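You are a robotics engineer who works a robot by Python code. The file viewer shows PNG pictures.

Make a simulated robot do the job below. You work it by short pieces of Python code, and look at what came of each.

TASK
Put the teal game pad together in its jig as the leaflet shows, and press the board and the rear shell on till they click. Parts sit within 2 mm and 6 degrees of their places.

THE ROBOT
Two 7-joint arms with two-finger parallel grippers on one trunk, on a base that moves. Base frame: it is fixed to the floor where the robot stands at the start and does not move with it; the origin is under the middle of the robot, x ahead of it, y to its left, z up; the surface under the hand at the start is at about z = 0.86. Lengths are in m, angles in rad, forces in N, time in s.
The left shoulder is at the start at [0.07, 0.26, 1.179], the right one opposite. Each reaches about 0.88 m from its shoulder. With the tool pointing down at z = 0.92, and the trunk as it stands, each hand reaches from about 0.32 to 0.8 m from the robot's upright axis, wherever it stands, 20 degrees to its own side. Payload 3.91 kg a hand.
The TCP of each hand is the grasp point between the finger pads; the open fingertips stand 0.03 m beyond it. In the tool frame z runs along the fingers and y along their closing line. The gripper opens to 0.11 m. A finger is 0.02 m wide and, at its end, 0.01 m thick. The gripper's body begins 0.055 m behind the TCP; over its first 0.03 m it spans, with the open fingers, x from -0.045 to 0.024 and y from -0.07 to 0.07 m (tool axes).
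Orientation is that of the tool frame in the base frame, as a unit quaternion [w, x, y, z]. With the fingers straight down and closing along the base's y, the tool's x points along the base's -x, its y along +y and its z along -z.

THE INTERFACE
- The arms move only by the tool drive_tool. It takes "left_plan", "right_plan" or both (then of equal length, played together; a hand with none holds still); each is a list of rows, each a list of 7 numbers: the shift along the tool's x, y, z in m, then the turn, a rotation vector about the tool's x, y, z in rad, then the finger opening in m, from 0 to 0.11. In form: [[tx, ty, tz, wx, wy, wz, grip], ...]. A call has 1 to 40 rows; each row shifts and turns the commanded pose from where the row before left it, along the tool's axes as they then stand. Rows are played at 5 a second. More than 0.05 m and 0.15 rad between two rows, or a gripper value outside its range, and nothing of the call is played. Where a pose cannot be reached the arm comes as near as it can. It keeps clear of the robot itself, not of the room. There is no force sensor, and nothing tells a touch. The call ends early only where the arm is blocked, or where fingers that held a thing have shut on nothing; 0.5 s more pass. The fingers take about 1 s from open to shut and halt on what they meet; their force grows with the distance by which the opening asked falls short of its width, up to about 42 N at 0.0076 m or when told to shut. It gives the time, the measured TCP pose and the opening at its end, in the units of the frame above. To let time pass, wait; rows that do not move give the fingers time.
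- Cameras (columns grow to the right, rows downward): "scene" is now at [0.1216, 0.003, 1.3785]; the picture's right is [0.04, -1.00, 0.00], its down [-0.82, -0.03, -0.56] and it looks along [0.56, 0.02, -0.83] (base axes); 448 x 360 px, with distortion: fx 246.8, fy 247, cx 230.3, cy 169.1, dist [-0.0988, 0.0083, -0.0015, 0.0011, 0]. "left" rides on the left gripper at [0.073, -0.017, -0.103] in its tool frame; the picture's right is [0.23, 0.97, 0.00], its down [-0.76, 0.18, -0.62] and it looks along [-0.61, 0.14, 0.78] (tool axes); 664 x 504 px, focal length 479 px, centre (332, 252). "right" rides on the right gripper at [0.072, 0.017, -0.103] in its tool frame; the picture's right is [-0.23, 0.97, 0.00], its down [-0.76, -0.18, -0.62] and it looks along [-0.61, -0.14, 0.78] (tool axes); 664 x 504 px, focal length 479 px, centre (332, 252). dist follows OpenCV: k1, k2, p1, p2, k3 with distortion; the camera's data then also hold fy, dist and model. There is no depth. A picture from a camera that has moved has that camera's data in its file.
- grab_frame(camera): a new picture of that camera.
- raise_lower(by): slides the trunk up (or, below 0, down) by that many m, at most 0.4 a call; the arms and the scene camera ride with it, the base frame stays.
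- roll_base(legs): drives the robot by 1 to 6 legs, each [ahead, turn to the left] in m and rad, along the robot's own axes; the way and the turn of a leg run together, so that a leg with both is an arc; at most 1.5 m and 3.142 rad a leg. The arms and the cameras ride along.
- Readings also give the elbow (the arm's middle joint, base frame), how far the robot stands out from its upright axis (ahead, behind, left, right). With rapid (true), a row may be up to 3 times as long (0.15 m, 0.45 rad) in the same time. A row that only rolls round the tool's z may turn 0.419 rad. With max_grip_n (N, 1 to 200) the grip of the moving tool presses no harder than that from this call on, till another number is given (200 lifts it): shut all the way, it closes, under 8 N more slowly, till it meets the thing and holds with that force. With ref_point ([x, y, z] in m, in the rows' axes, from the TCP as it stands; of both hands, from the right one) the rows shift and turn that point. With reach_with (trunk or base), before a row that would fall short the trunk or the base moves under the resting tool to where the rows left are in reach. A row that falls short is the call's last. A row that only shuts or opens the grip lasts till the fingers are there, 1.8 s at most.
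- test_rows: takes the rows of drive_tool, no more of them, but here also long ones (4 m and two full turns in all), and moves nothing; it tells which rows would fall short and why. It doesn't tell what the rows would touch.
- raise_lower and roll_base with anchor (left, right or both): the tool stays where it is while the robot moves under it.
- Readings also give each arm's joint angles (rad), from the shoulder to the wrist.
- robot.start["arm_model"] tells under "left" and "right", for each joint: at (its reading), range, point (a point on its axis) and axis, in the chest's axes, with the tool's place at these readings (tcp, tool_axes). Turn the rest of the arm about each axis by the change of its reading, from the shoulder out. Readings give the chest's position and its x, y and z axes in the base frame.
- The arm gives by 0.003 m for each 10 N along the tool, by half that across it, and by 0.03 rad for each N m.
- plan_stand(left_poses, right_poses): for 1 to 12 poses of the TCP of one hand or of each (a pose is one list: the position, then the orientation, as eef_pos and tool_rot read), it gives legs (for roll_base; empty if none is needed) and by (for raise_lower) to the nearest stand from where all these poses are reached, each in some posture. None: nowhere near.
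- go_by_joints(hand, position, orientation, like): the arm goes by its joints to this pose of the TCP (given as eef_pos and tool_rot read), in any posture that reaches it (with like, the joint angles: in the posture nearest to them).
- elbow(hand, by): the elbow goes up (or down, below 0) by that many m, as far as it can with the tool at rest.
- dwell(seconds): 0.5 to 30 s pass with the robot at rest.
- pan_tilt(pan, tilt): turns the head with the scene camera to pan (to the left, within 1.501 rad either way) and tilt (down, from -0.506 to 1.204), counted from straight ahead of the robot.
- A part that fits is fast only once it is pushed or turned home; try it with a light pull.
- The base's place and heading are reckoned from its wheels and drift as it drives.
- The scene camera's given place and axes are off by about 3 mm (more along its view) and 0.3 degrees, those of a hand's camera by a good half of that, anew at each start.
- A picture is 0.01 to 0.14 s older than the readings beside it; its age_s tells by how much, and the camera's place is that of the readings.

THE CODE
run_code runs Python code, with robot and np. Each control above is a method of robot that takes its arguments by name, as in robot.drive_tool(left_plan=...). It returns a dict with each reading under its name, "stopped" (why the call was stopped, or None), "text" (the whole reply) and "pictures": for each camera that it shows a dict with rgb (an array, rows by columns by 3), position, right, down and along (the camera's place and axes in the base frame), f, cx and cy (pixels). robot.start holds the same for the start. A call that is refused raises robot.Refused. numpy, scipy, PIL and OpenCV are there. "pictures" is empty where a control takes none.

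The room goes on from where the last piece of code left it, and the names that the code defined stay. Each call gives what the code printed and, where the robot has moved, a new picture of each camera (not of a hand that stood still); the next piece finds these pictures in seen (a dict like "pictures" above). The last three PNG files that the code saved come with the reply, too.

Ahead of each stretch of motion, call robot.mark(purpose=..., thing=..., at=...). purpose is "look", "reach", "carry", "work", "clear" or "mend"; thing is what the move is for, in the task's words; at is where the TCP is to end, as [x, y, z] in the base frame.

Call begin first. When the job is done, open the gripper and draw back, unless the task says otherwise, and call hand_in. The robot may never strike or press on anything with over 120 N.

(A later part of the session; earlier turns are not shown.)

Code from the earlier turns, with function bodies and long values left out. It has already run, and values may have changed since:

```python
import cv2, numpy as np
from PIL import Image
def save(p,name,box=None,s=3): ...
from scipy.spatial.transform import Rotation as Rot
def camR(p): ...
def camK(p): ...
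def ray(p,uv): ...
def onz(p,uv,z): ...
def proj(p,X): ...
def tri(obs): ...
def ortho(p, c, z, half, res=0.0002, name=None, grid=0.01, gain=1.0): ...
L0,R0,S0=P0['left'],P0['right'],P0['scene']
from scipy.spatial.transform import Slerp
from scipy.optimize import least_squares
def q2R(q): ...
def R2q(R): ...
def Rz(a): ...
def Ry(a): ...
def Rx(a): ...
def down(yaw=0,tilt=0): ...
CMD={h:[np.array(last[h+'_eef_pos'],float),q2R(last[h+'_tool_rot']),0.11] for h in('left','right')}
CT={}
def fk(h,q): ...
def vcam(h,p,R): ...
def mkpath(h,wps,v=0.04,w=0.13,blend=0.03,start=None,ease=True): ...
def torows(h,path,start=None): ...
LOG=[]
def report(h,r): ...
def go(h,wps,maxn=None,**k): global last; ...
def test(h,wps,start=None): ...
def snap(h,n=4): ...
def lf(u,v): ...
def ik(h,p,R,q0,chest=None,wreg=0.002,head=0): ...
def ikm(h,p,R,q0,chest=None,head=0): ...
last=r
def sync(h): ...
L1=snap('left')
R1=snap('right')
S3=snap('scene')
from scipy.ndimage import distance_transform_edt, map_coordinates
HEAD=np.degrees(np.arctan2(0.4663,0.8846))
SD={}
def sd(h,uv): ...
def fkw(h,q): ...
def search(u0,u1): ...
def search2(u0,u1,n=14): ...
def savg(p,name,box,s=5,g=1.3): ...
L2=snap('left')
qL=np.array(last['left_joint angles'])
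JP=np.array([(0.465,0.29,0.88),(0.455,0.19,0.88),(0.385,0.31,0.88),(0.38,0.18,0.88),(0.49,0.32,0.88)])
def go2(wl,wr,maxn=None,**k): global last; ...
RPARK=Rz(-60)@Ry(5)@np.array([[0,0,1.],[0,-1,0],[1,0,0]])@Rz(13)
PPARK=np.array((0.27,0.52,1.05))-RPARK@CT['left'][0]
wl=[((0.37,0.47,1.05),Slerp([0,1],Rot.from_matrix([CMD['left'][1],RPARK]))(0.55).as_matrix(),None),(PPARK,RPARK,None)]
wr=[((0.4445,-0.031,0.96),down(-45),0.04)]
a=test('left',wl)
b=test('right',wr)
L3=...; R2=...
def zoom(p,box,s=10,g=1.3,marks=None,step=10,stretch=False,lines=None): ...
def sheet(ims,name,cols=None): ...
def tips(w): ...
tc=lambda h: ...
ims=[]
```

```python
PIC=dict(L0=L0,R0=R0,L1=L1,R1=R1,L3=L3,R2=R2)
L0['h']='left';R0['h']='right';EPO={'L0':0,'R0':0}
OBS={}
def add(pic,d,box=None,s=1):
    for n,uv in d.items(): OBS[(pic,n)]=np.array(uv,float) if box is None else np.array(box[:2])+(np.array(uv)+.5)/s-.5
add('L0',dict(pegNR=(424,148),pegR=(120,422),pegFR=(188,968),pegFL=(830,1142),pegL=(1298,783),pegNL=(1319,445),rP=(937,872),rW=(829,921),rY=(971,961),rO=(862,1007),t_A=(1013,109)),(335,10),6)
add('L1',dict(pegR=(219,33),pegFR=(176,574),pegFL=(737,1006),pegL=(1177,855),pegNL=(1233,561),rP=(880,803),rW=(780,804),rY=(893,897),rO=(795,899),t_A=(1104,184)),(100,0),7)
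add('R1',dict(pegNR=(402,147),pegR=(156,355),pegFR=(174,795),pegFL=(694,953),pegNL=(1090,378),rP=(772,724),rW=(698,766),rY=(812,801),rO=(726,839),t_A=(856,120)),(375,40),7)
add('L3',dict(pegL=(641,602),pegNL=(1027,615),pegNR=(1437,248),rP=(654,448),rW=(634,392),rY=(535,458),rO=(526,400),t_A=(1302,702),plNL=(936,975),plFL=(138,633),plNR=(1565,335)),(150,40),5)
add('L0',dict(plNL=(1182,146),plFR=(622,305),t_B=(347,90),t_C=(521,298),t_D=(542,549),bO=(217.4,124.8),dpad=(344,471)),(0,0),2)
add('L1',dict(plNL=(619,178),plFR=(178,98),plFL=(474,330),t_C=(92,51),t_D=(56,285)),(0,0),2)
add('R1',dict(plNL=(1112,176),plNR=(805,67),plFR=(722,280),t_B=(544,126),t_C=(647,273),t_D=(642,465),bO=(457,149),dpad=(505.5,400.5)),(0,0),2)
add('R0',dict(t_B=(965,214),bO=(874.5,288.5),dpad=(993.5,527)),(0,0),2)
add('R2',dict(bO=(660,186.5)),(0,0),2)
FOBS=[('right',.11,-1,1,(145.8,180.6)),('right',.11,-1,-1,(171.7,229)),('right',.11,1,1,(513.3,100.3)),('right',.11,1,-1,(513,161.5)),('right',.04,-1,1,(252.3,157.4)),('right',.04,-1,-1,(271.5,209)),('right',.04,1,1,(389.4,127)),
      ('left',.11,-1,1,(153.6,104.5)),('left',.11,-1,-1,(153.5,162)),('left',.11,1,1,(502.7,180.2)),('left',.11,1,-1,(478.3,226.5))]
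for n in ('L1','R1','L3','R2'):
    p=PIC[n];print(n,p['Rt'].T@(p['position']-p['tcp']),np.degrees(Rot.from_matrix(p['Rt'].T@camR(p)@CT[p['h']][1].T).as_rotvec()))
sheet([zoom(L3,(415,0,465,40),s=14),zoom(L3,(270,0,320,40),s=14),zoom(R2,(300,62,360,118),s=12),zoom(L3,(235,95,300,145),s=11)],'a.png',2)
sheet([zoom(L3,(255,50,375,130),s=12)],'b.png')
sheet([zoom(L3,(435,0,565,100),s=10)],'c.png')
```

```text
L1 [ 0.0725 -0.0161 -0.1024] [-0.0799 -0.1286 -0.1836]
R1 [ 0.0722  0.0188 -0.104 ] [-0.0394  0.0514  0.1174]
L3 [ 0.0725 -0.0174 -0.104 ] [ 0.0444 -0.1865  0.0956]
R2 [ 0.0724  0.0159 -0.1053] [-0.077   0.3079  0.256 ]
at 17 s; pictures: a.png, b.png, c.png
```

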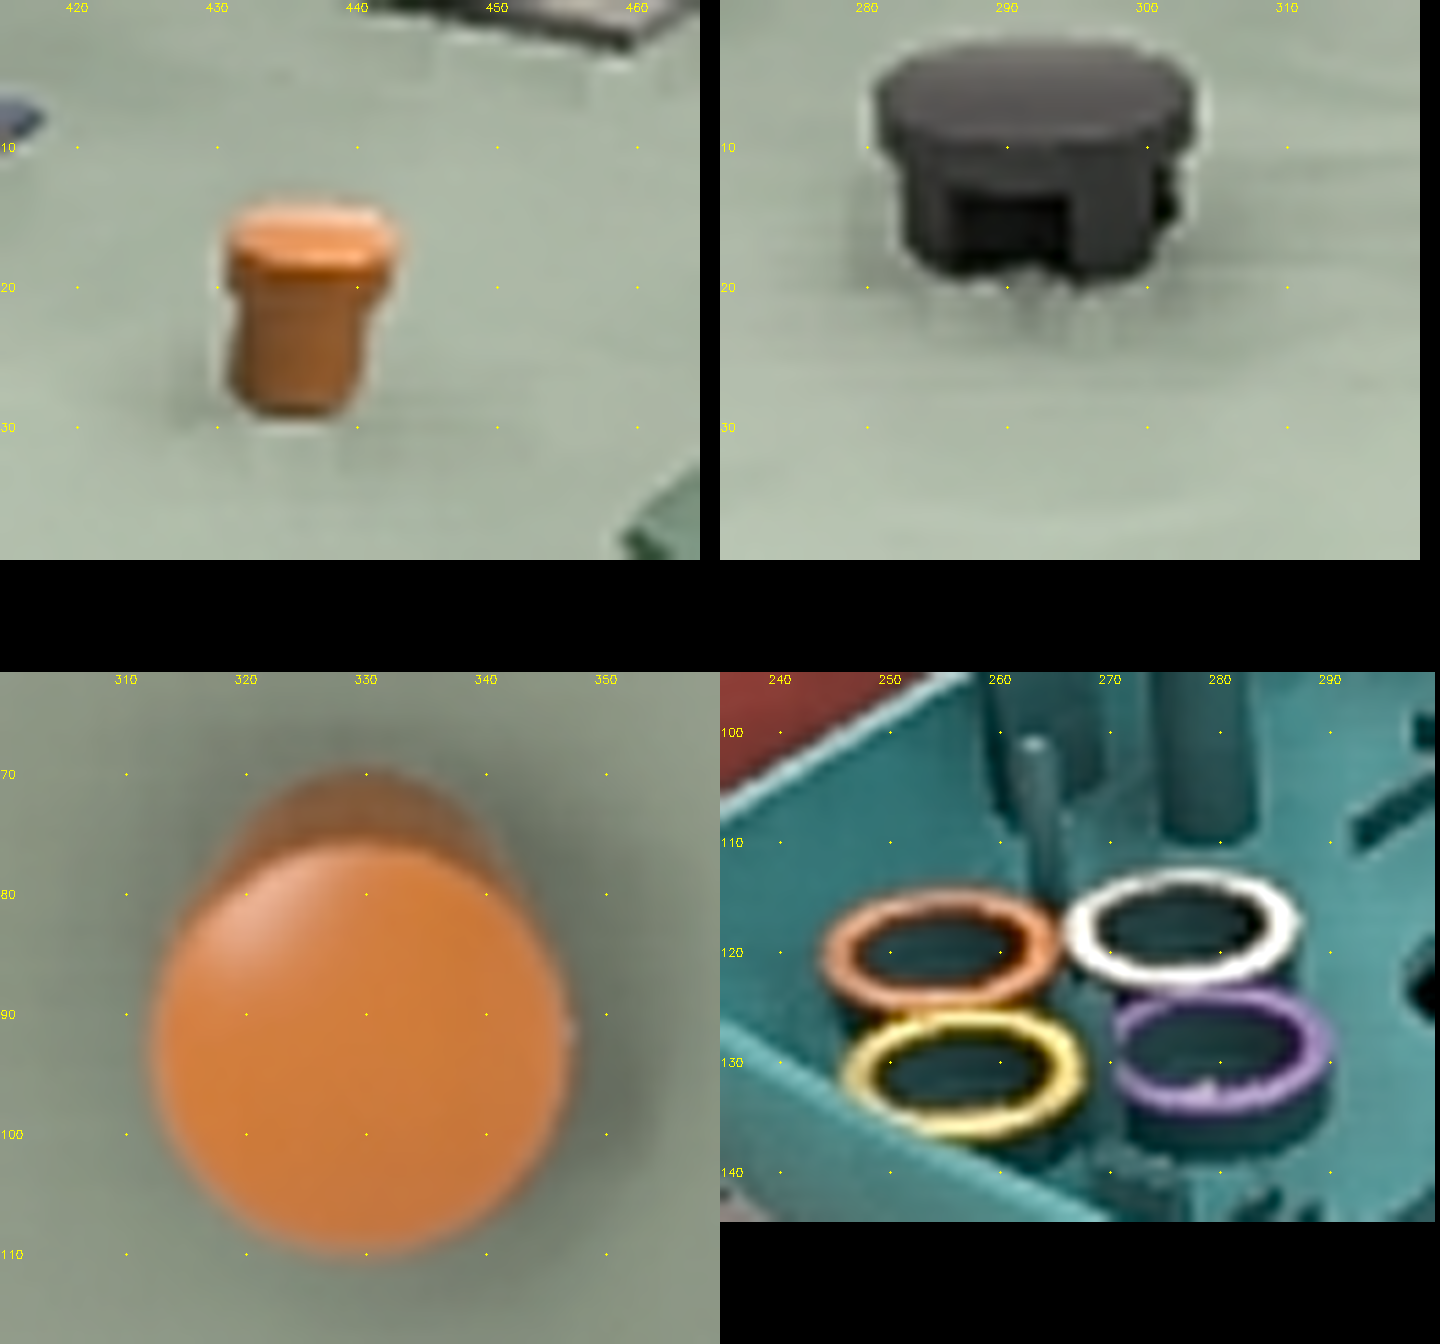

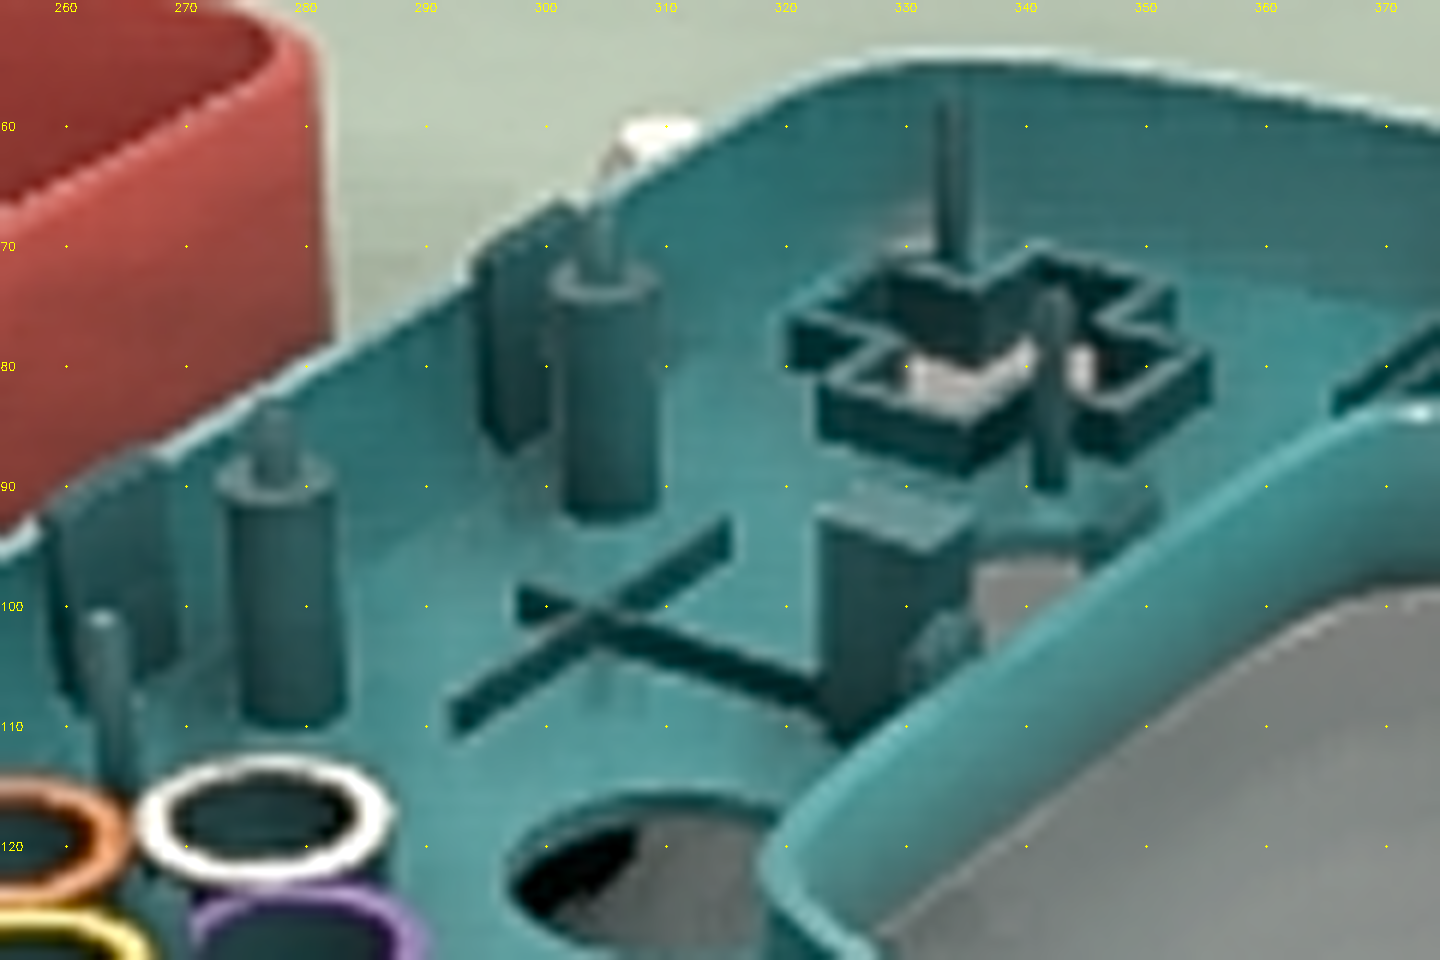

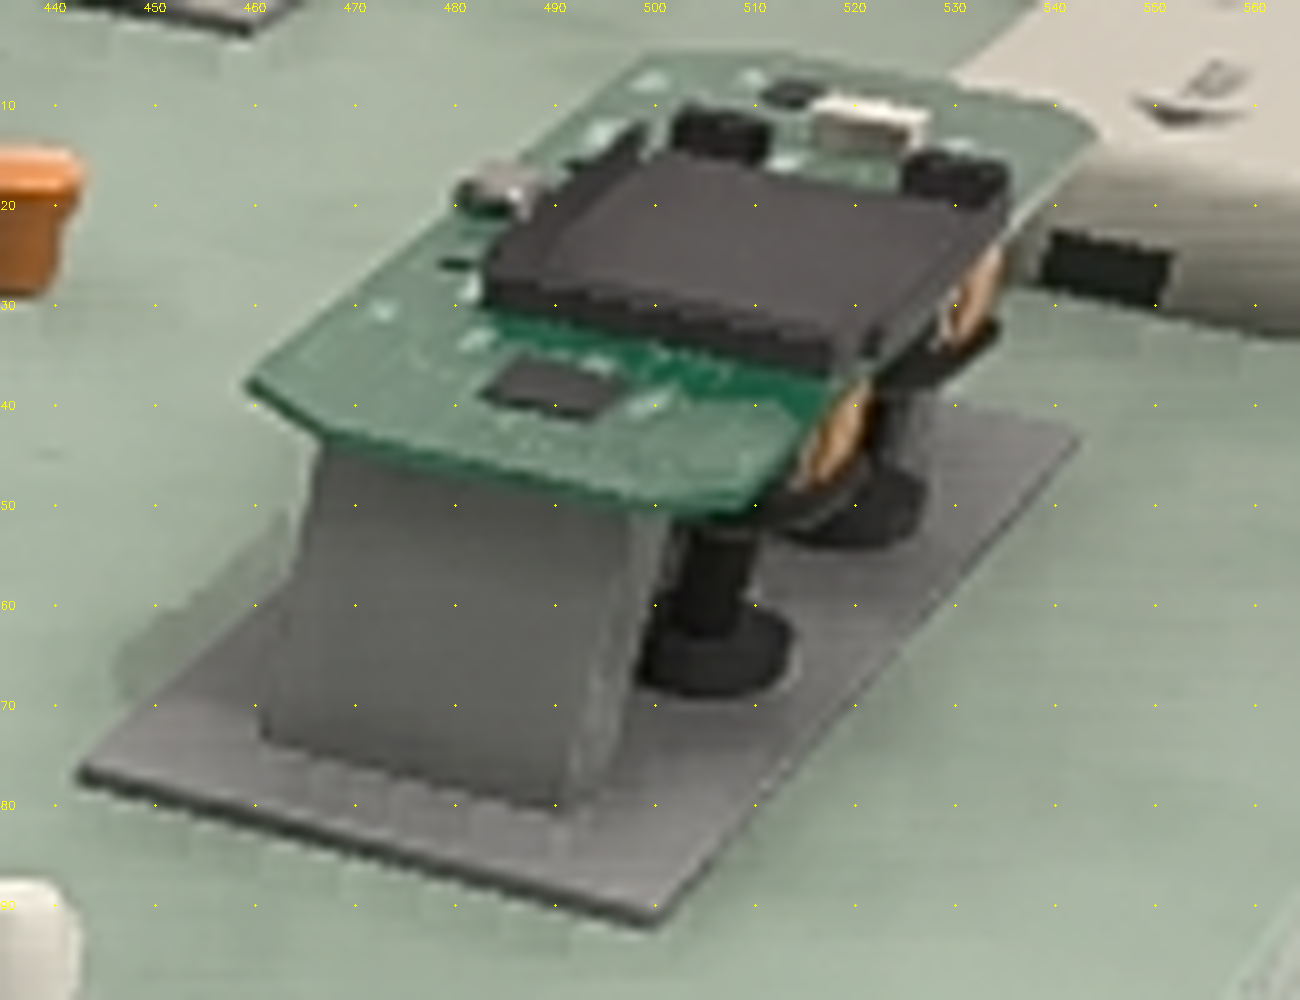

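```python
add('L3',dict(bO=(436.8,16.3),dpad=(292,6),pinBF=(263.1,101.2),pinDF=(333.8,57.8),pinDN=(342.2,73.7),postL=(277.3,88.8),postR=(304.8,72.6),postLt=(276.9,83.6),postRt=(304.5,67.3)))
add('L0',dict(postL=(688,1000),postR=(463,941),pinDF=(190,850),postRt=(473,958)),(335,10),6)
add('L1',dict(postL=(622,806),postR=(430,652),pinDF=(192,455),pinBF=(724,878)),(100,0),7)
add('R1',dict(postL=(581,829),postR=(401,765),pinDF=(186,694)),(375,40),7)
CN={'left':(np.array([0.0726,-0.0171,-0.1031]),CT['left'][1]),'right':(np.array([0.0723,0.0169,-0.1033]),CT['right'][1])}
# mean given camera rotation in the tool
for h in CN:
    Rs=[CT[h][1]]+[p['Rt'].T@camR(p) for p in (L1,R1,L2,L3,R2) if p['h']==h];CN[h]=(CN[h][0],Rot.from_matrix(Rs).mean().as_matrix())
def mk(pos,R,p=None):
    d=dict(p) if p else dict(f=479.3,cx=332.,cy=252.);d.update(position=pos,right=R[:,0],down=R[:,1],along=R[:,2]);return d
def pert(p,d):
    R=camR(p);U,_,Vt=np.linalg.svd(R);R=U@Vt
    return mk(p['position']+R@d[:3],R@cv2.Rodrigues(np.array(d[3:6],float))[0],p)
MT={'left':np.zeros(6),'right':np.zeros(6)};X3={};SP,SR=0.0005,0.001
def BA(verbose=True):
    global ZT,FP,CAM,DRIFT
    pics=[k for k in PIC if any(o[0]==k for o in OBS)];names=sorted({n for _,n in OBS});names=[n for n in names if sum(o[1]==n for o in OBS)>=2]
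    for n in names:
        if n not in X3: X3[n]=tri([(PIC[k],uv) for (k,m),uv in OBS.items() if m==n])[0]
    per={k:([names.index(n) for (kk,n) in OBS if kk==k and n in names],np.array([uv for (kk,n),uv in OBS.items() if kk==k and n in names])) for k in pics}
    x0=np.r_[MT['left'],MT['right'],0,0,0,0.01,0.0008,0.03,0.86,np.zeros(6*len(pics)),np.ravel([X3[n] for n in names])]
    def cams(x):
        out={}
        for i,k in enumerate(pics):
            p=PIC[k];c=pert(p,(x[0:6] if p['h']=='left' else x[6:12])+x[19+6*i:25+6*i])
            if k in EPO: R=Rz(np.degrees(x[14]));c=mk(R@c['position']+[x[12],x[13],0],R@camR(c),c)
            out[k]=c
        return out
    def f(x):
        C=cams(x);X=x[19+6*len(pics):].reshape(-1,3);res=[]
        for k in pics: res.append(((proj(C[k],X[per[k][0]])-per[k][1])/0.4).ravel())
        tcs={h:pert(mk(*CN[h]),x[0:6] if h=='left' else x[6:12]) for h in CN}
        for h,w,sy,sx,uv in FOBS: res.append((proj(tcs[h],[sx*x[15],sy*(w/2+x[16]),x[17]])-uv)/0.7)
        s=np.array([.0017,.0017,.004,.003,.003,.003]);res+=[x[0:6]/s,x[6:12]/s,x[12:15]/[.005,.005,.02],(x[15:18]-[.01,.0008,.03])/[.0005,.001,.0005]]
        res.append((x[19:19+6*len(pics)].reshape(-1,6)/([SP]*3+[SR]*3)).ravel())
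        res.append(np.array([(X[i,2]-x[18])/0.0001 for i,n in enumerate(names) if n.startswith('t_')]))
        return np.concatenate(res)
    s=least_squares(f,x0,x_scale=0.001,loss='soft_l1',f_scale=2.0,max_nfev=30);x=s.x
    sig=np.sqrt(np.diag(np.linalg.inv(s.jac.T@s.jac)))
    MT['left'],MT['right']=x[0:6],x[6:12];ZT=x[18];FP=x[15:18];CAM=cams(x);DRIFT=x[12:15];X=x[19+6*len(pics):].reshape(-1,3)
    for i,n in enumerate(names): X3[n]=X[i]
    print('cost',s.cost,'n',len(s.fun)-len(x));print('mount L',x[0:6]*1000,sig[0:6].round(4)*1000,'\nmount R',x[6:12]*1000,sig[6:12].round(4)*1000,'\ndrift',x[12:15],'finger',FP,'table',ZT,sig[18])
    for i,k in enumerate(pics):
        e=proj(CAM[k],X[per[k][0]])-per[k][1];print(k,'d',(x[19+6*i:25+6*i]*1000).round(1),'rms %.2f'%np.sqrt((e**2).mean()),[(names[j],ee.round(1).tolist()) for j,ee in zip(per[k][0],e) if abs(ee).max()>0.9])
    if verbose:
        for i,n in enumerate(names): print(n,X[i],(sig[19+6*len(pics)+3*i:][:3]*1000).round(1))
BA()
```

```text
cost 44.053803916066286 n 118
mount L [ 0.673   0.8707 -5.2726 -5.0487  1.5391 -1.3033] [0.3 0.4 0.6 1.5 1.3 1.3] 
mount R [ 1.4472 -0.1882  2.7274 -3.2298 -0.1019  0.6476] [0.3 0.4 0.7 1.6 1.5 1.2] 
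drift [ 0.0004 -0.0002  0.0061] finger [0.0097 0.0009 0.0299] table 0.8601494299064788 0.0007660656131788087
L0 d [ 0.1 -0.3 -0.1  0.4 -0.2  0.1] rms 0.25 []
R0 d [ 0.1  0.3  0.1 -0.6  0.1  0.1] rms 0.13 []
L1 d [ 0.1  0.3 -0.4 -0.1 -0.3 -0.4] rms 0.21 []
R1 d [-0.2 -0.   0.2  0.  -0.4 -0.3] rms 0.41 [('pegNL', [-0.1, 1.3]), ('rP', [1.6, 0.1]), ('plNR', [0.1, -0.9])]
L3 d [ 0.4  0.1  0.3 -0.8  1.2  0.6] rms 0.22 []
R2 d [ 0.5 -0.2 -0.1  0.2  0.4  0.1] rms 0.09 []
bO [ 0.4445 -0.0281  0.8734] [0.6 0.6 1. ]
dpad [0.6028 0.024  0.873 ] [1.  0.7 1.1]
pegFL [0.484  0.2846 0.8924] [1.  0.7 1.6]
pegFR [0.4787 0.1851 0.892 ] [0.9 0.5 1.6]
pegL [0.4169 0.3228 0.8913] [0.6 0.5 0.7]
pegNL [0.3748 0.3017 0.8914] [0.5 0.5 0.7]
pegNR [0.3681 0.1819 0.8913] [0.5 0.5 0.8]
pegR [0.4078 0.1562 0.8905] [0.7 0.5 1.6]
pinBF [0.4646 0.2711 0.8955] [0.7 0.6 0.8]
pinDF [0.4592 0.1795 0.8958] [0.6 0.5 0.8]
plFL [0.4977 0.3319 0.8651] [0.8 0.6 0.9]
plFR [0.4853 0.1388 0.867 ] [1.1 0.5 2. ]
plNL [0.3664 0.339  0.8657] [0.5 0.5 0.7]
plNR [0.3549 0.1468 0.8653] [0.6 0.6 0.9]
postL [0.4644 0.2532 0.8974] [0.6 0.5 0.7]
postR [0.4622 0.2193 0.8974] [0.6 0.5 0.8]
postRt [0.4622 0.2201 0.902 ] [0.6 0.5 0.8]
rO [0.4647 0.2825 0.8866] [0.6 0.5 0.7]
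rP [0.4426 0.2834 0.8858] [0.6 0.5 0.7]
rW [0.4533 0.2722 0.8861] [0.6 0.5 0.7]
rY [0.4544 0.2943 0.8863] [0.6 0.5 0.7]
t_A [0.3532 0.2589 0.8602] [0.5 0.5 0.8]
t_B [0.4242 0.0164 0.8601] [0.6 0.6 0.8]
t_C [0.4959 0.0946 0.8601] [0.7 0.6 0.8]
t_D [0.6407 0.1272 0.8601] [0.9 0.6 0.8]
at 17 s; pictures: none, as the robot has not moved
```

```python
ims=[ortho(CAM[k],(0.43,0.24),0.896,(0.07,0.095),res=0.00025,gain=1.3) for k in('L0','L1','L3','R1')]
sheet(ims,'a.png',2)
ortho(CAM['R2'],(0.4445,-0.028),0.8734,0.015,res=0.00005,name='b.png',grid=0.005)
```

```text
at 17 s; pictures: a.png, b.png
```

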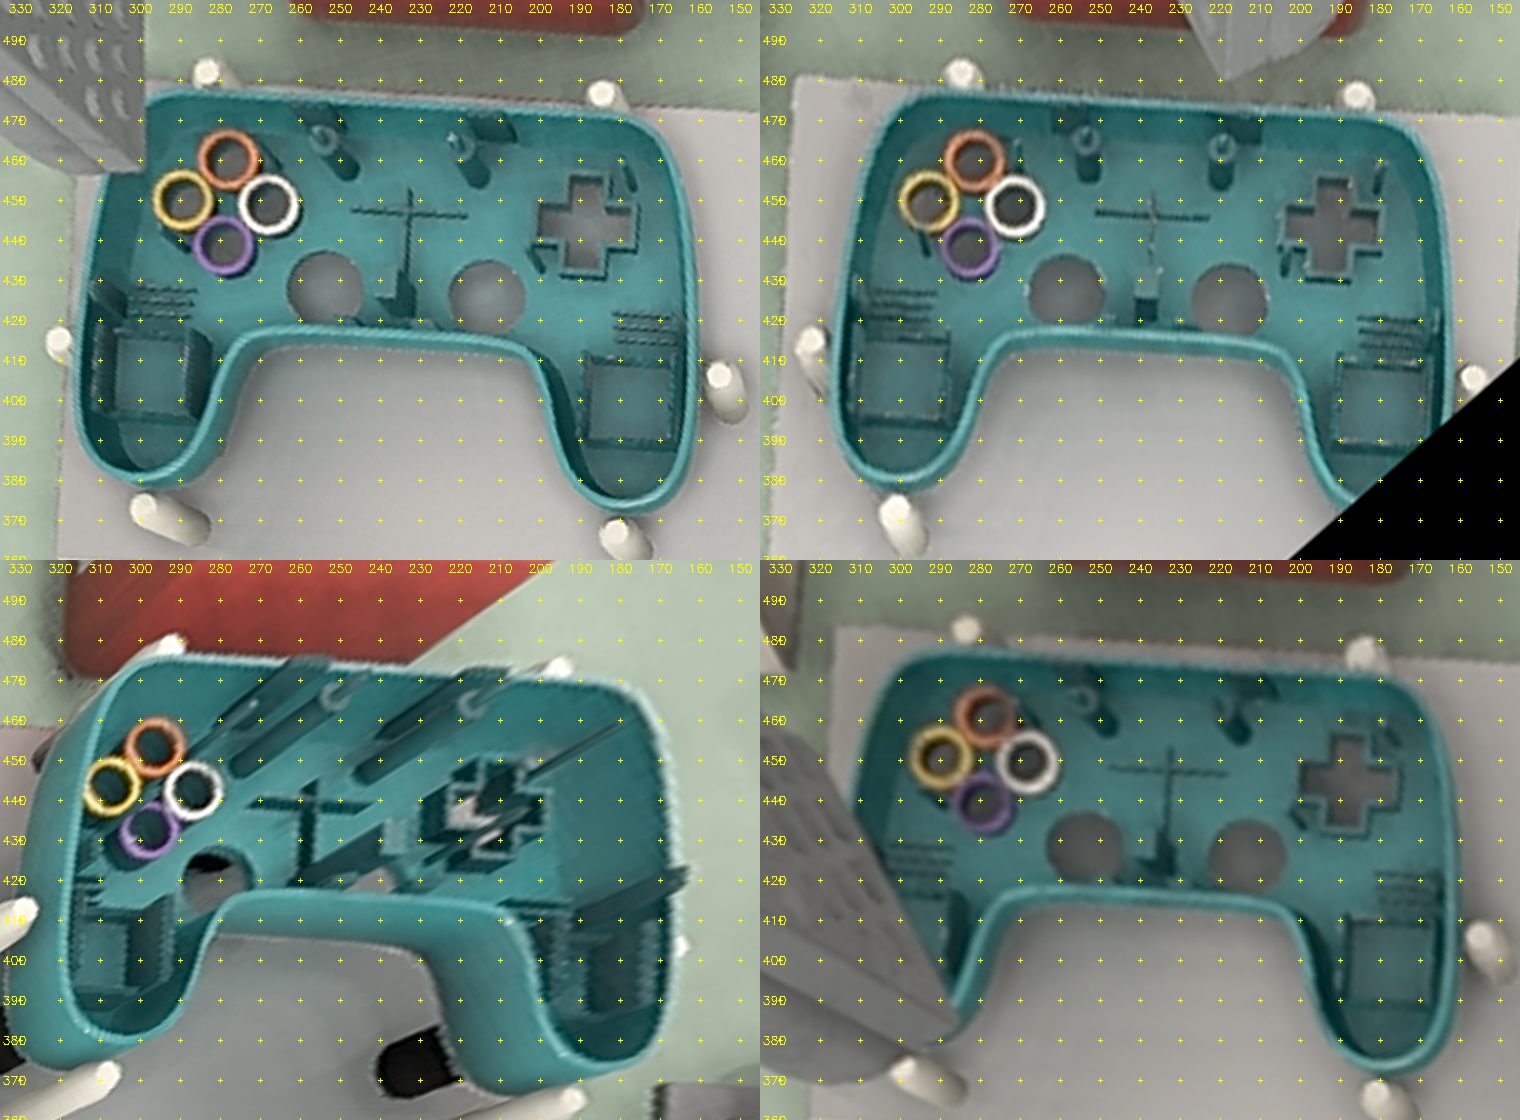

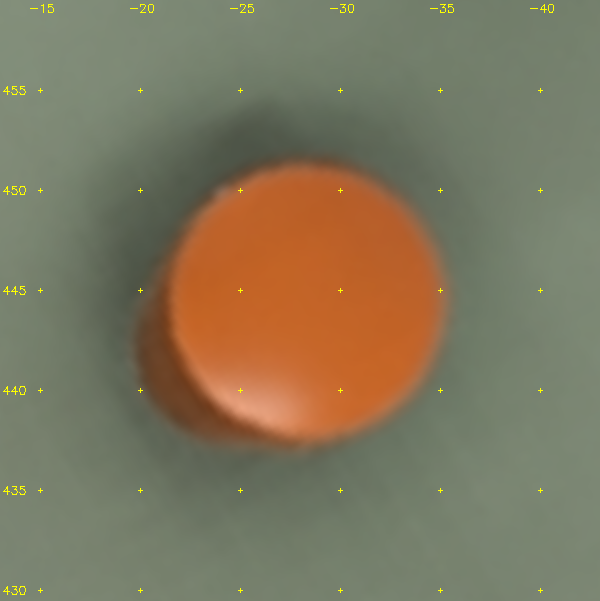

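```python
def dens(P,n=20): P=np.array(P,float);return np.concatenate([np.linspace(a,b,n) for a,b in zip(P[:-1],P[1:])])
wall=dens([(0.4735,0.25),(0.4752,0.275),(0.4757,0.2925),(0.4738,0.2988),(0.4688,0.3038),(0.4612,0.307),(0.45,0.31),(0.435,0.313),(0.4175,0.315)])
wall=np.r_[wall,dens([(0.419,0.25),(0.4195,0.272),(0.414,0.281)]),dens([(0.419,0.287),(0.40,0.287)])]
CC=np.mean([X3[k] for k in('rO','rP','rW','rY')],0);JY=-3.4
def pc(u,v): return (CC+Rz(JY)@[u/1e3,v/1e3,0])[:2]
obst=np.r_[np.c_[wall,np.zeros(len(wall))],[[*pc(11.3,-11.3),.0012],[*pc(-11.3,11.3),.0012],[0.4644,0.2532,.0033]]]
def clear(c,yaw,off,w,obst):
    R=down(yaw)[:2,:2];q=(obst[:,:2]-c)@R+[off,0]   # tool coords, part at x=off
    dx=np.abs(q[:,0])-0.010;dy=np.abs(np.abs(q[:,1])-(w/2+0.0055))-0.0055
    d=np.hypot(np.maximum(dx,0),np.maximum(dy,0))+np.minimum(np.maximum(dx,dy),0)-obst[:,2];return d.min()
for n,c in dict(O=pc(11,0),Y=pc(0,11),W=pc(0,-11),P=pc(-11,0)).items():
    for off in(0,0.003,0.005,0.007,0.008):
        ys=np.arange(-360,0,2.);cl=np.array([clear(c,y,off,0.0165,obst) for y in ys])
        pk=[(ys[i],round(cl[i]*1000,1)) for i in range(len(ys)) if cl[i]>=cl[i-1] and cl[i]>cl[(i+1)%len(ys)] and cl[i]>-0.001]
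        print(n,off,[(float(a),float(b)) for a,b in pk])
```

```text
O 0 []
O 0.003 []
O 0.005 []
O 0.007 [(-202.0, -0.7)]
O 0.008 [(-198.0, -0.1)]
Y 0 []
Y 0.003 []
Y 0.005 [(-140.0, -0.9)]
Y 0.007 [(-144.0, -0.4)]
Y 0.008 [(-146.0, -0.1), (-82.0, -0.7)]
W 0 [(-330.0, -0.5), (-200.0, 3.8), (-150.0, -0.5), (-20.0, 3.8)]
W 0.003 [(-330.0, -0.5), (-206.0, 4.3), (-184.0, 1.7), (-150.0, -0.5), (-26.0, 2.2)]
W 0.005 [(-332.0, -0.5), (-214.0, 4.4), (-180.0, 2.5), (-150.0, -0.5), (-28.0, 0.3)]
W 0.007 [(-224.0, 4.7), (-176.0, 3.1), (-150.0, -0.5)]
W 0.008 [(-230.0, 4.8), (-174.0, 3.4), (-150.0, -0.5)]
P 0 [(-288.0, 4.0), (-262.0, 3.8), (-248.0, 2.5), (-108.0, 4.0), (-82.0, 3.8), (-68.0, 2.5)]
P 0.003 [(-288.0, 3.9), (-270.0, 4.5), (-240.0, 1.1), (-112.0, 4.0), (-72.0, 4.2)]
P 0.005 [(-278.0, 4.7), (-236.0, 0.4), (-140.0, 1.1), (-118.0, 3.2), (-96.0, 2.3), (-64.0, 4.6)]
P 0.007 [(-278.0, 4.7), (-232.0, -0.2), (-150.0, 1.8), (-124.0, 2.3), (-96.0, 2.3), (-54.0, 4.7)]
P 0.008 [(-278.0, 4.7), (-230.0, -0.5), (-154.0, 1.9), (-126.0, 1.9), (-108.0, -0.0), (-96.0, 2.3), (-46.0, 4.7)]
at 17 s; pictures: none, as the robot has not moved
```

```python
def TC(h): return pert(mk(*CN[h]),MT[h])
def cal(p): return pert(p,MT[p['h']])
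def toolof(c):
    t=TC(c['h']);R=camR(c)@camR(t).T;return c['position']-R@t['position'],R
def vcam2(h,p,R): t=TC(h);return mk(np.array(p)+R@t['position'],R@camR(t))
def aim(c,p,R):
    """command that brings the true tool (as seen by camera c) to p,R"""
    h=c['h'];pt,Rt=toolof(c);return CMD[h][0]+np.array(p)-pt,R@Rt.T@CMD[h][1]
def rv(R): return np.degrees(Rot.from_matrix(R).as_rotvec()).round(2)
def state(c):
    pt,Rt=toolof(c);print('tool',pt,'tip z %.4f'%(pt+Rt@[0,0,.03])[2],'-cmd',((pt-c['cmd'][0])*1000).round(2),rv(Rt@c['cmd'][1].T),'yaw %.2f'%(np.degrees(np.arctan2(-Rt[1,0],-Rt[0,0]))),'z axis',Rt[:,2])
for k in('L1','L3','R1','R2'): state(cal(PIC[k]));state(CAM[k])
for n,c in dict(O=pc(11,0),Y=pc(0,11)).items():
    for off in(0,0.002,0.004,0.006):
        ys=np.arange(-360,0,2.);cl=np.array([clear(c,y,off,0.0155,obst[:-3]) for y in ys])
        print(n,off,[(float(ys[i]),float(round(cl[i]*1000,1))) for i in range(len(ys)) if cl[i]>=cl[i-1] and cl[i]>cl[(i+1)%len(ys)] and cl[i]>-0.002])
tgt=X3['bO']+[0,0,0.03-0.0015]+down(-45)@[0.003,0,0]
p,R=aim(CAM['R2'],tgt,down(-45))
r=go('right',[(p,R,0.03,0.025)])
R3=snap('right');L4=snap('left');state(cal(R3));state(cal(L4));print(tgt)
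sheet([zoom(L4,(400,0,475,45),s=10),zoom(R3,(260,120,410,220),s=6)],'a.png',1)
```

```text
tool [0.2648 0.2826 1.281 ] tip z 1.2510 -cmd [-0.52  1.11 -0.68] [ 0.01 -0.01  0.14] yaw 28.02 z axis [ 0.0002  0.0001 -1.    ]
tool [0.2647 0.2827 1.2815] tip z 1.2515 -cmd [-0.61  1.16 -0.17] [-0.01 -0.04  0.14] yaw 28.02 z axis [ 0.0007 -0.0002 -1.    ]
tool [0.3157 0.4365 0.9674] tip z 0.9648 -cmd [-1.34  1.5  -0.17] [-0.16  0.08 -0.15] yaw 50.35 z axis [ 0.4958 -0.8642 -0.0853]
tool [0.3152 0.4361 0.967 ] tip z 0.9645 -cmd [-1.85  1.14 -0.52] [-0.14  0.12 -0.22] yaw 50.48 z axis [ 0.4946 -0.8649 -0.0861]
tool [0.3111 0.0552 1.316 ] tip z 1.2860 -cmd [-0.68  1.84  0.79] [ 0.03 -0.06  0.01] yaw 27.89 z axis [ 0.001   0.0006 -1.    ]
tool [0.3112 0.055  1.3158] tip z 1.2858 -cmd [-0.56  1.61  0.63] [ 0.01 -0.07  0.01] yaw 27.88 z axis [ 0.0012  0.0001 -1.    ]
tool [ 0.4456 -0.0318  0.9603] tip z 0.9303 -cmd [ 1.06 -0.8   0.31] [-0.01  0.3  -0.16] yaw -45.16 z axis [-0.0052 -0.0001 -1.    ]
tool [ 0.4459 -0.0313  0.9602] tip z 0.9302 -cmd [ 1.45 -0.33  0.22] [ 0.01  0.29 -0.15] yaw -45.15 z axis [-0.005   0.0002 -1.    ]
O 0 [(-356.0, -1.3), (-176.0, -1.3)]
O 0.002 [(-174.0, 0.0)]
O 0.004 [(-174.0, 1.5), (-156.0, -1.9)]
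O 0.006 [(-172.0, 3.1), (-150.0, -1.6)]
Y 0 [(-298.0, -0.2), (-118.0, -0.2)]
Y 0.002 [(-296.0, -1.3), (-120.0, 1.1)]
Y 0.004 [(-122.0, 2.2)]
Y 0.006 [(-154.0, -1.6), (-124.0, 3.4)]
right t 18.0 pos [ 0.4414 -0.0256  0.8998] err mm [ 0.5  0.1 -1.9] rot err deg [ 0.03  0.03 -0.18] w 0.029 q [1.527, 0.525, -2.19, 2.136, -1.028, -0.365, -1.92] chest z 1.3187 stopped None
tool [ 0.4406 -0.026   0.9005] tip z 0.8705 -cmd [-0.31 -0.35 -1.2 ] [ 0.02  0.09 -0.1 ] yaw -44.94 z axis [ 0.0035  0.0001 -1.    ]
tool [0.3161 0.4364 0.9676] tip z 0.9650 -cmd [-0.9   1.48  0.01] [-0.13  0.15 -0.1 ] yaw 50.73 z axis [ 0.4963 -0.8638 -0.0865]
[ 0.4424 -0.026   0.9019]
at 18 s; pictures: scene, right, a.png
```

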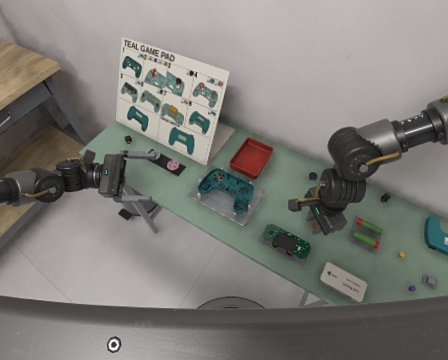

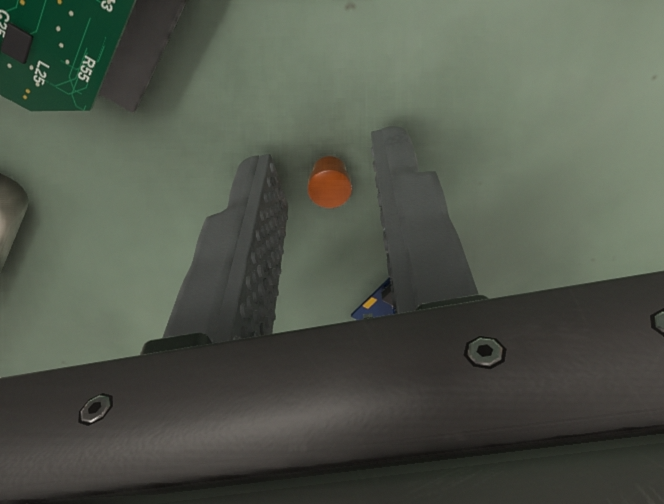

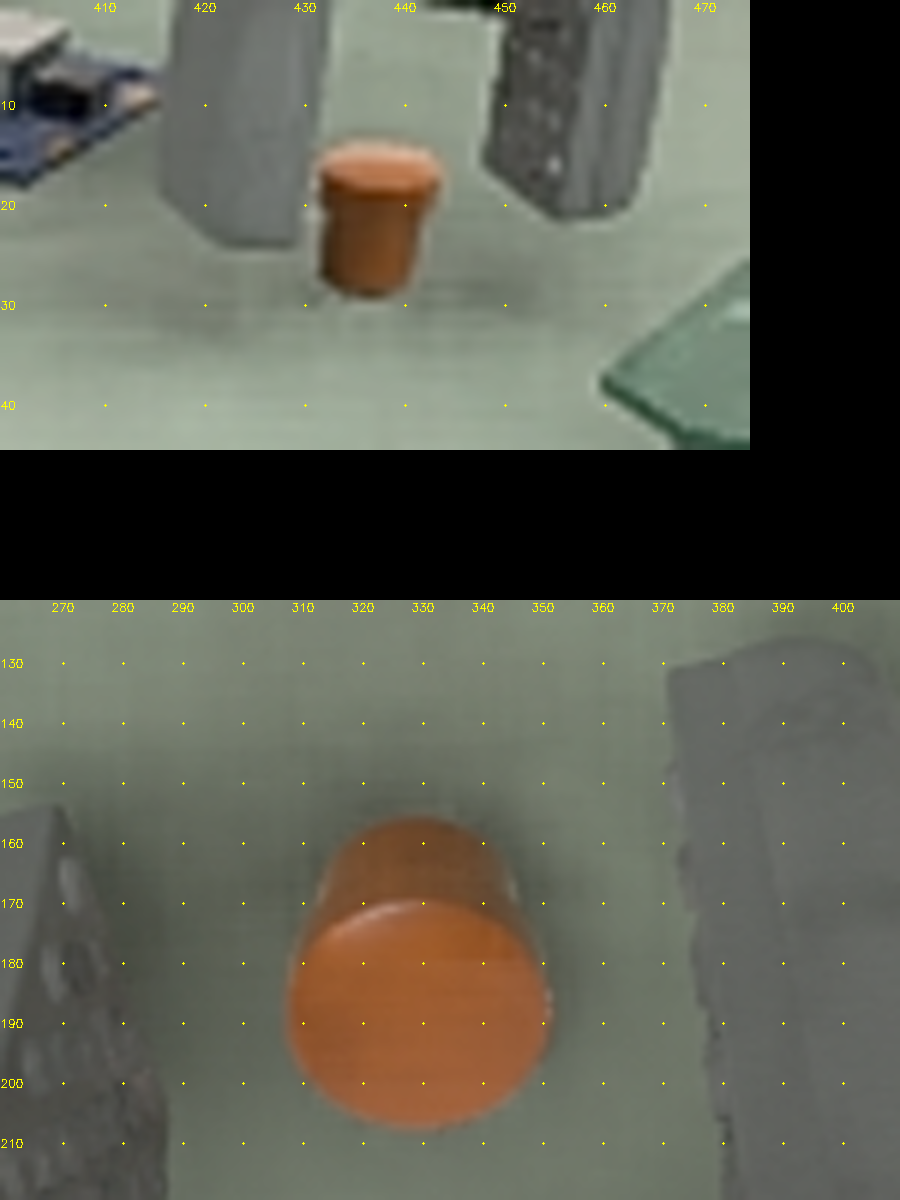

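```python
def gray(p): return cv2.cvtColor(np.ascontiguousarray(p['rgb']),cv2.COLOR_RGB2GRAY)
def lwarp(p,ref='L3'):
    h=p['h'];g0,g1=gray(PIC[ref]),gray(p);m=(SD[h][500:1004,500:1164]>12).astype(np.uint8)
    a=cv2.goodFeaturesToTrack(g0,400,0.02,5,mask=m);b,st,er=cv2.calcOpticalFlowPyrLK(g0,g1,a,None,winSize=(15,15),maxLevel=1)
    ok=(st.ravel()==1)&(er.ravel()<12);H,inl=cv2.findHomography(b[ok],a[ok],cv2.RANSAC,0.4)
    q=dict(CAM[ref]);q['rgb']=cv2.warpPerspective(p['rgb'],H,(664,504),flags=cv2.INTER_CUBIC);q['H']=H
    print('warp',inl.sum(),len(a),np.median((b-a)[ok].reshape(-1,2),0));return q
L4w=lwarp(L4)
print('pred shift',proj(cal(L4),X3['rO'])-proj(cal(L3),X3['rO']))
def circ(c,r,a0=0,a1=360,n=48,R=np.eye(3)):
    a=np.radians(np.linspace(a0,a1,n));return np.array(c)+(np.c_[r*np.cos(a),r*np.sin(a),0*a])@R.T
def edges(p,uv,rng=3,sign=None,chan=None):
    t=np.gradient(uv,axis=0);t/=np.linalg.norm(t,axis=1)[:,None];n=np.c_[t[:,1],-t[:,0]]
    s=np.arange(-rng-1,rng+1.01,0.25);im=p['rgb'].astype(float)
    prof=0
    for o in(-0.7,0,0.7):
        q=uv[:,None]+s[None,:,None]*n[:,None]+o*t[:,None]
        prof=prof+np.stack([map_coordinates(im[...,k],[q[...,1],q[...,0]],order=1,mode='nearest') for k in range(3)],-1)/3
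    from scipy.ndimage import gaussian_filter1d as gf
    d=gf(prof,2.5,axis=1,order=1,mode='nearest')*4
    if chan is None: G=np.linalg.norm(d,axis=2)
    else:
        G=d@np.array(chan,float);G=np.abs(G) if sign is None else sign*G
    G2=G[:,4:-4];i=G2.argmax(1)+4;k=np.arange(len(uv));a,b,c=G[k,i-1],G[k,i],G[k,i+1]
    ok=(b>=a)&(b>=c);off=s[i]+0.25*np.clip(0.5*(a-c)/(a-2*b+c-1e-9),-1,1)
    return uv+off[:,None]*n,n,np.where(ok,b,0)
def efit(model,x0,sig,rngs=(4,2,1.5),thr=4,pr=True):
    """model(x)-> list of (cam, curve3d[, opts]); prior sig"""
    x0=np.array(x0,float);x=x0.copy();sig=np.array(sig,float)*np.ones(len(x0))
    for rng in rngs:
        E=[]
        for m in model(x):
            o=dict(m[2]) if len(m)>2 else {};msk=o.pop('mask',None);uv=proj(m[0],m[1]);e,n,g=edges(m[0],uv,rng,**o)
            ok=(g>thr)&(uv[:,0]>2)&(uv[:,0]<661)&(uv[:,1]>2)&(uv[:,1]<501)
            if msk is not None: ok&=msk(uv)
            E.append((e,n,ok))
        def f(z):
            xx=x0+z*sig
            return np.concatenate([(((proj(m[0],m[1])-e)*n).sum(1))[ok]/0.3 for m,(e,n,ok) in zip(model(xx),E)]+[np.repeat(z,9)/3])
        s=least_squares(f,(x-x0)/sig,loss='cauchy',f_scale=max(1.0,rng*0.7),diff_step=None);x=x0+s.x*sig
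    res=s.fun[:-9*len(x)]*0.3;sd_=np.sqrt(np.diag(np.linalg.pinv(s.jac.T@s.jac)))*sig
    if pr: print('fit',x,'sd',sd_,'n',len(res),'med|res| %.2f'%np.median(np.abs(res)),'inl %.2f'%(np.abs(res)<0.7).mean())
    return x
def eshow(model,x,cam,s=8,pad=12,box=None,**k):
    L=[proj(m[0],m[1]) for m in model(x) if m[0]['rgb'] is cam['rgb']];a=np.concatenate(L)
    box=box or (*(a.min(0)-pad),*(a.max(0)+pad));return zoom(cam,box,s=s,lines=L,**k)
def az(c,X): d=c['position']-X;return np.degrees(np.arctan2(d[1],d[0]))
def btnm(c,top,rt,rb,H,o={}):
    a=az(c,top);top=np.array(top)
    return [(c,circ(top,rt,a+90,a+270,40),o),(c,circ(top,rt,a-70,a+70,20),o),(c,circ(top-[0,0,H],rb,a-75,a+75,24),o)]
cR3=cal(R3)
for c in (CAM['R2'],cR3):
    mod=lambda x:btnm(c,[x[0],x[1],0.8734],x[2],x[3],x[4])
    x=efit(mod,[*X3['bO'][:2],0.0068,0.005,0.013],[.003,.003,.001,.001,.002],rngs=(7,3,1.5));print(proj(c,[x[0],x[1],0.8734]),x[2:]*1000)
pt,Rt=toolof(cR3)
T=lambda w:np.array([(sx*FP[0],sy*(w/2+FP[1]),FP[2]) for sy in(-1,1) for sx in(1,-1)])
sheet([zoom(L4w,(410,0,470,35),s=16,marks=proj(L4w,np.r_[pt+T(0.03)@Rt.T,[[x[0],x[1],0.8734]]])),eshow(mod,x,cR3,box=(260,120,410,220),s=7,marks=proj(TC('right'),T(0.03)))],'a.png',1)
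print(Rt.T@([x[0],x[1],0.8734]-pt))
```

```text
warp 241 355 [0.5674 0.0014]
pred shift [ 0.6243 -0.0718]
fit [ 0.4445 -0.0283  0.0068  0.0067  0.0002] sd [0.     0.     0.     0.0001 0.0004] n 83 med|res| 0.08 inl 1.00
[329.6111  93.2579] [6.8196 6.7391 0.1544]
fit [ 0.4438 -0.0298  0.0068  0.0055  0.0112] sd [0.     0.     0.     0.0001 0.0003] n 84 med|res| 0.09 inl 0.98
[329.0489 189.0711] [ 6.7769  5.5182 11.2443]
[-0.0049 -0.0004  0.0271]
at 18 s; pictures: a.png
```

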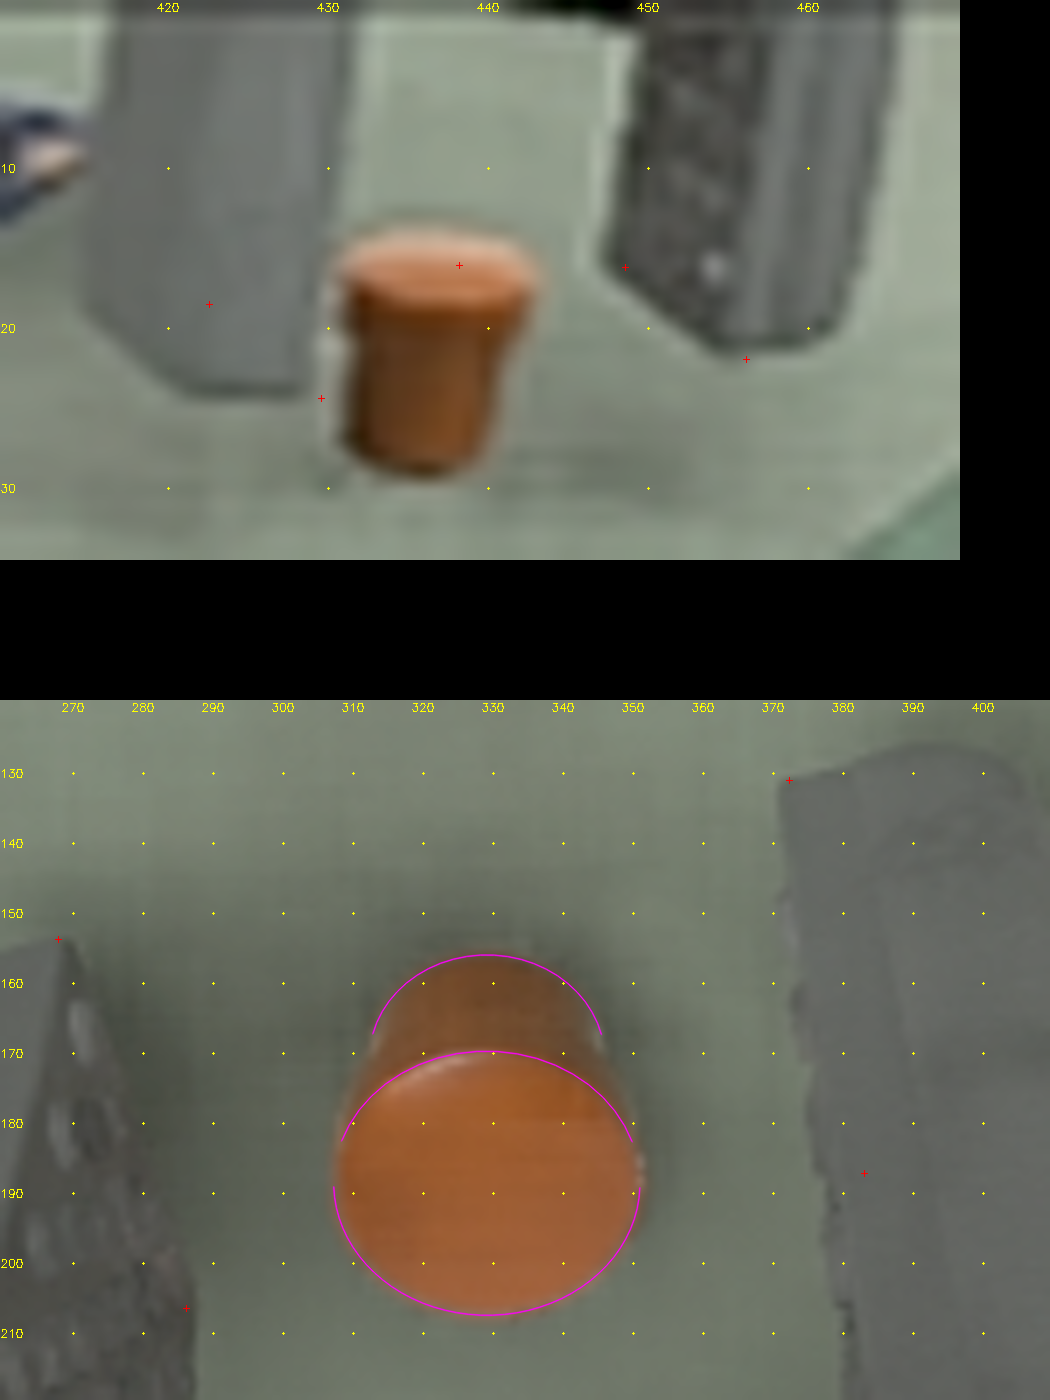

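```python
def grip(h,w,maxn=None):
    global last
    kw={h+'_plan':[[0,0,0,0,0,0,w]]}
    if maxn: kw['max_grip_n']=maxn
    r=robot.drive_tool(**kw);last=r;CMD[h][2]=w;report(h,r);return r
def mark(purpose,thing,at): robot.mark(purpose=purpose,thing=thing,at=[float(round(x,4)) for x in at])
grip('right',0.0,6)
R4=snap('right');L5=lwarp(snap('left'));cR4=cal(R4);state(cR4)
sheet([zoom(L5,(410,0,470,35),s=16),zoom(R4,(260,120,410,220),s=7,marks=proj(TC('right'),T(R4['w'])))],'a.png',1)
```

```text
right t 19.6 pos [ 0.4412 -0.0256  0.9005] err mm [ 0.3  0.1 -1.2] rot err deg [-0.03  0.18 -0.18] w 0.0129 q [1.527, 0.525, -2.19, 2.135, -1.028, -0.361, -1.922] chest z 1.3187 stopped None
warp 270 355 [0.4086 0.0929]
tool [ 0.4412 -0.0259  0.9009] tip z 0.8709 -cmd [ 0.29 -0.24 -0.81] [-0.1   0.01 -0.22] yaw -45.07 z axis [ 0.0048 -0.0019 -1.    ]
at 20 s; pictures: scene, right, a.png
```

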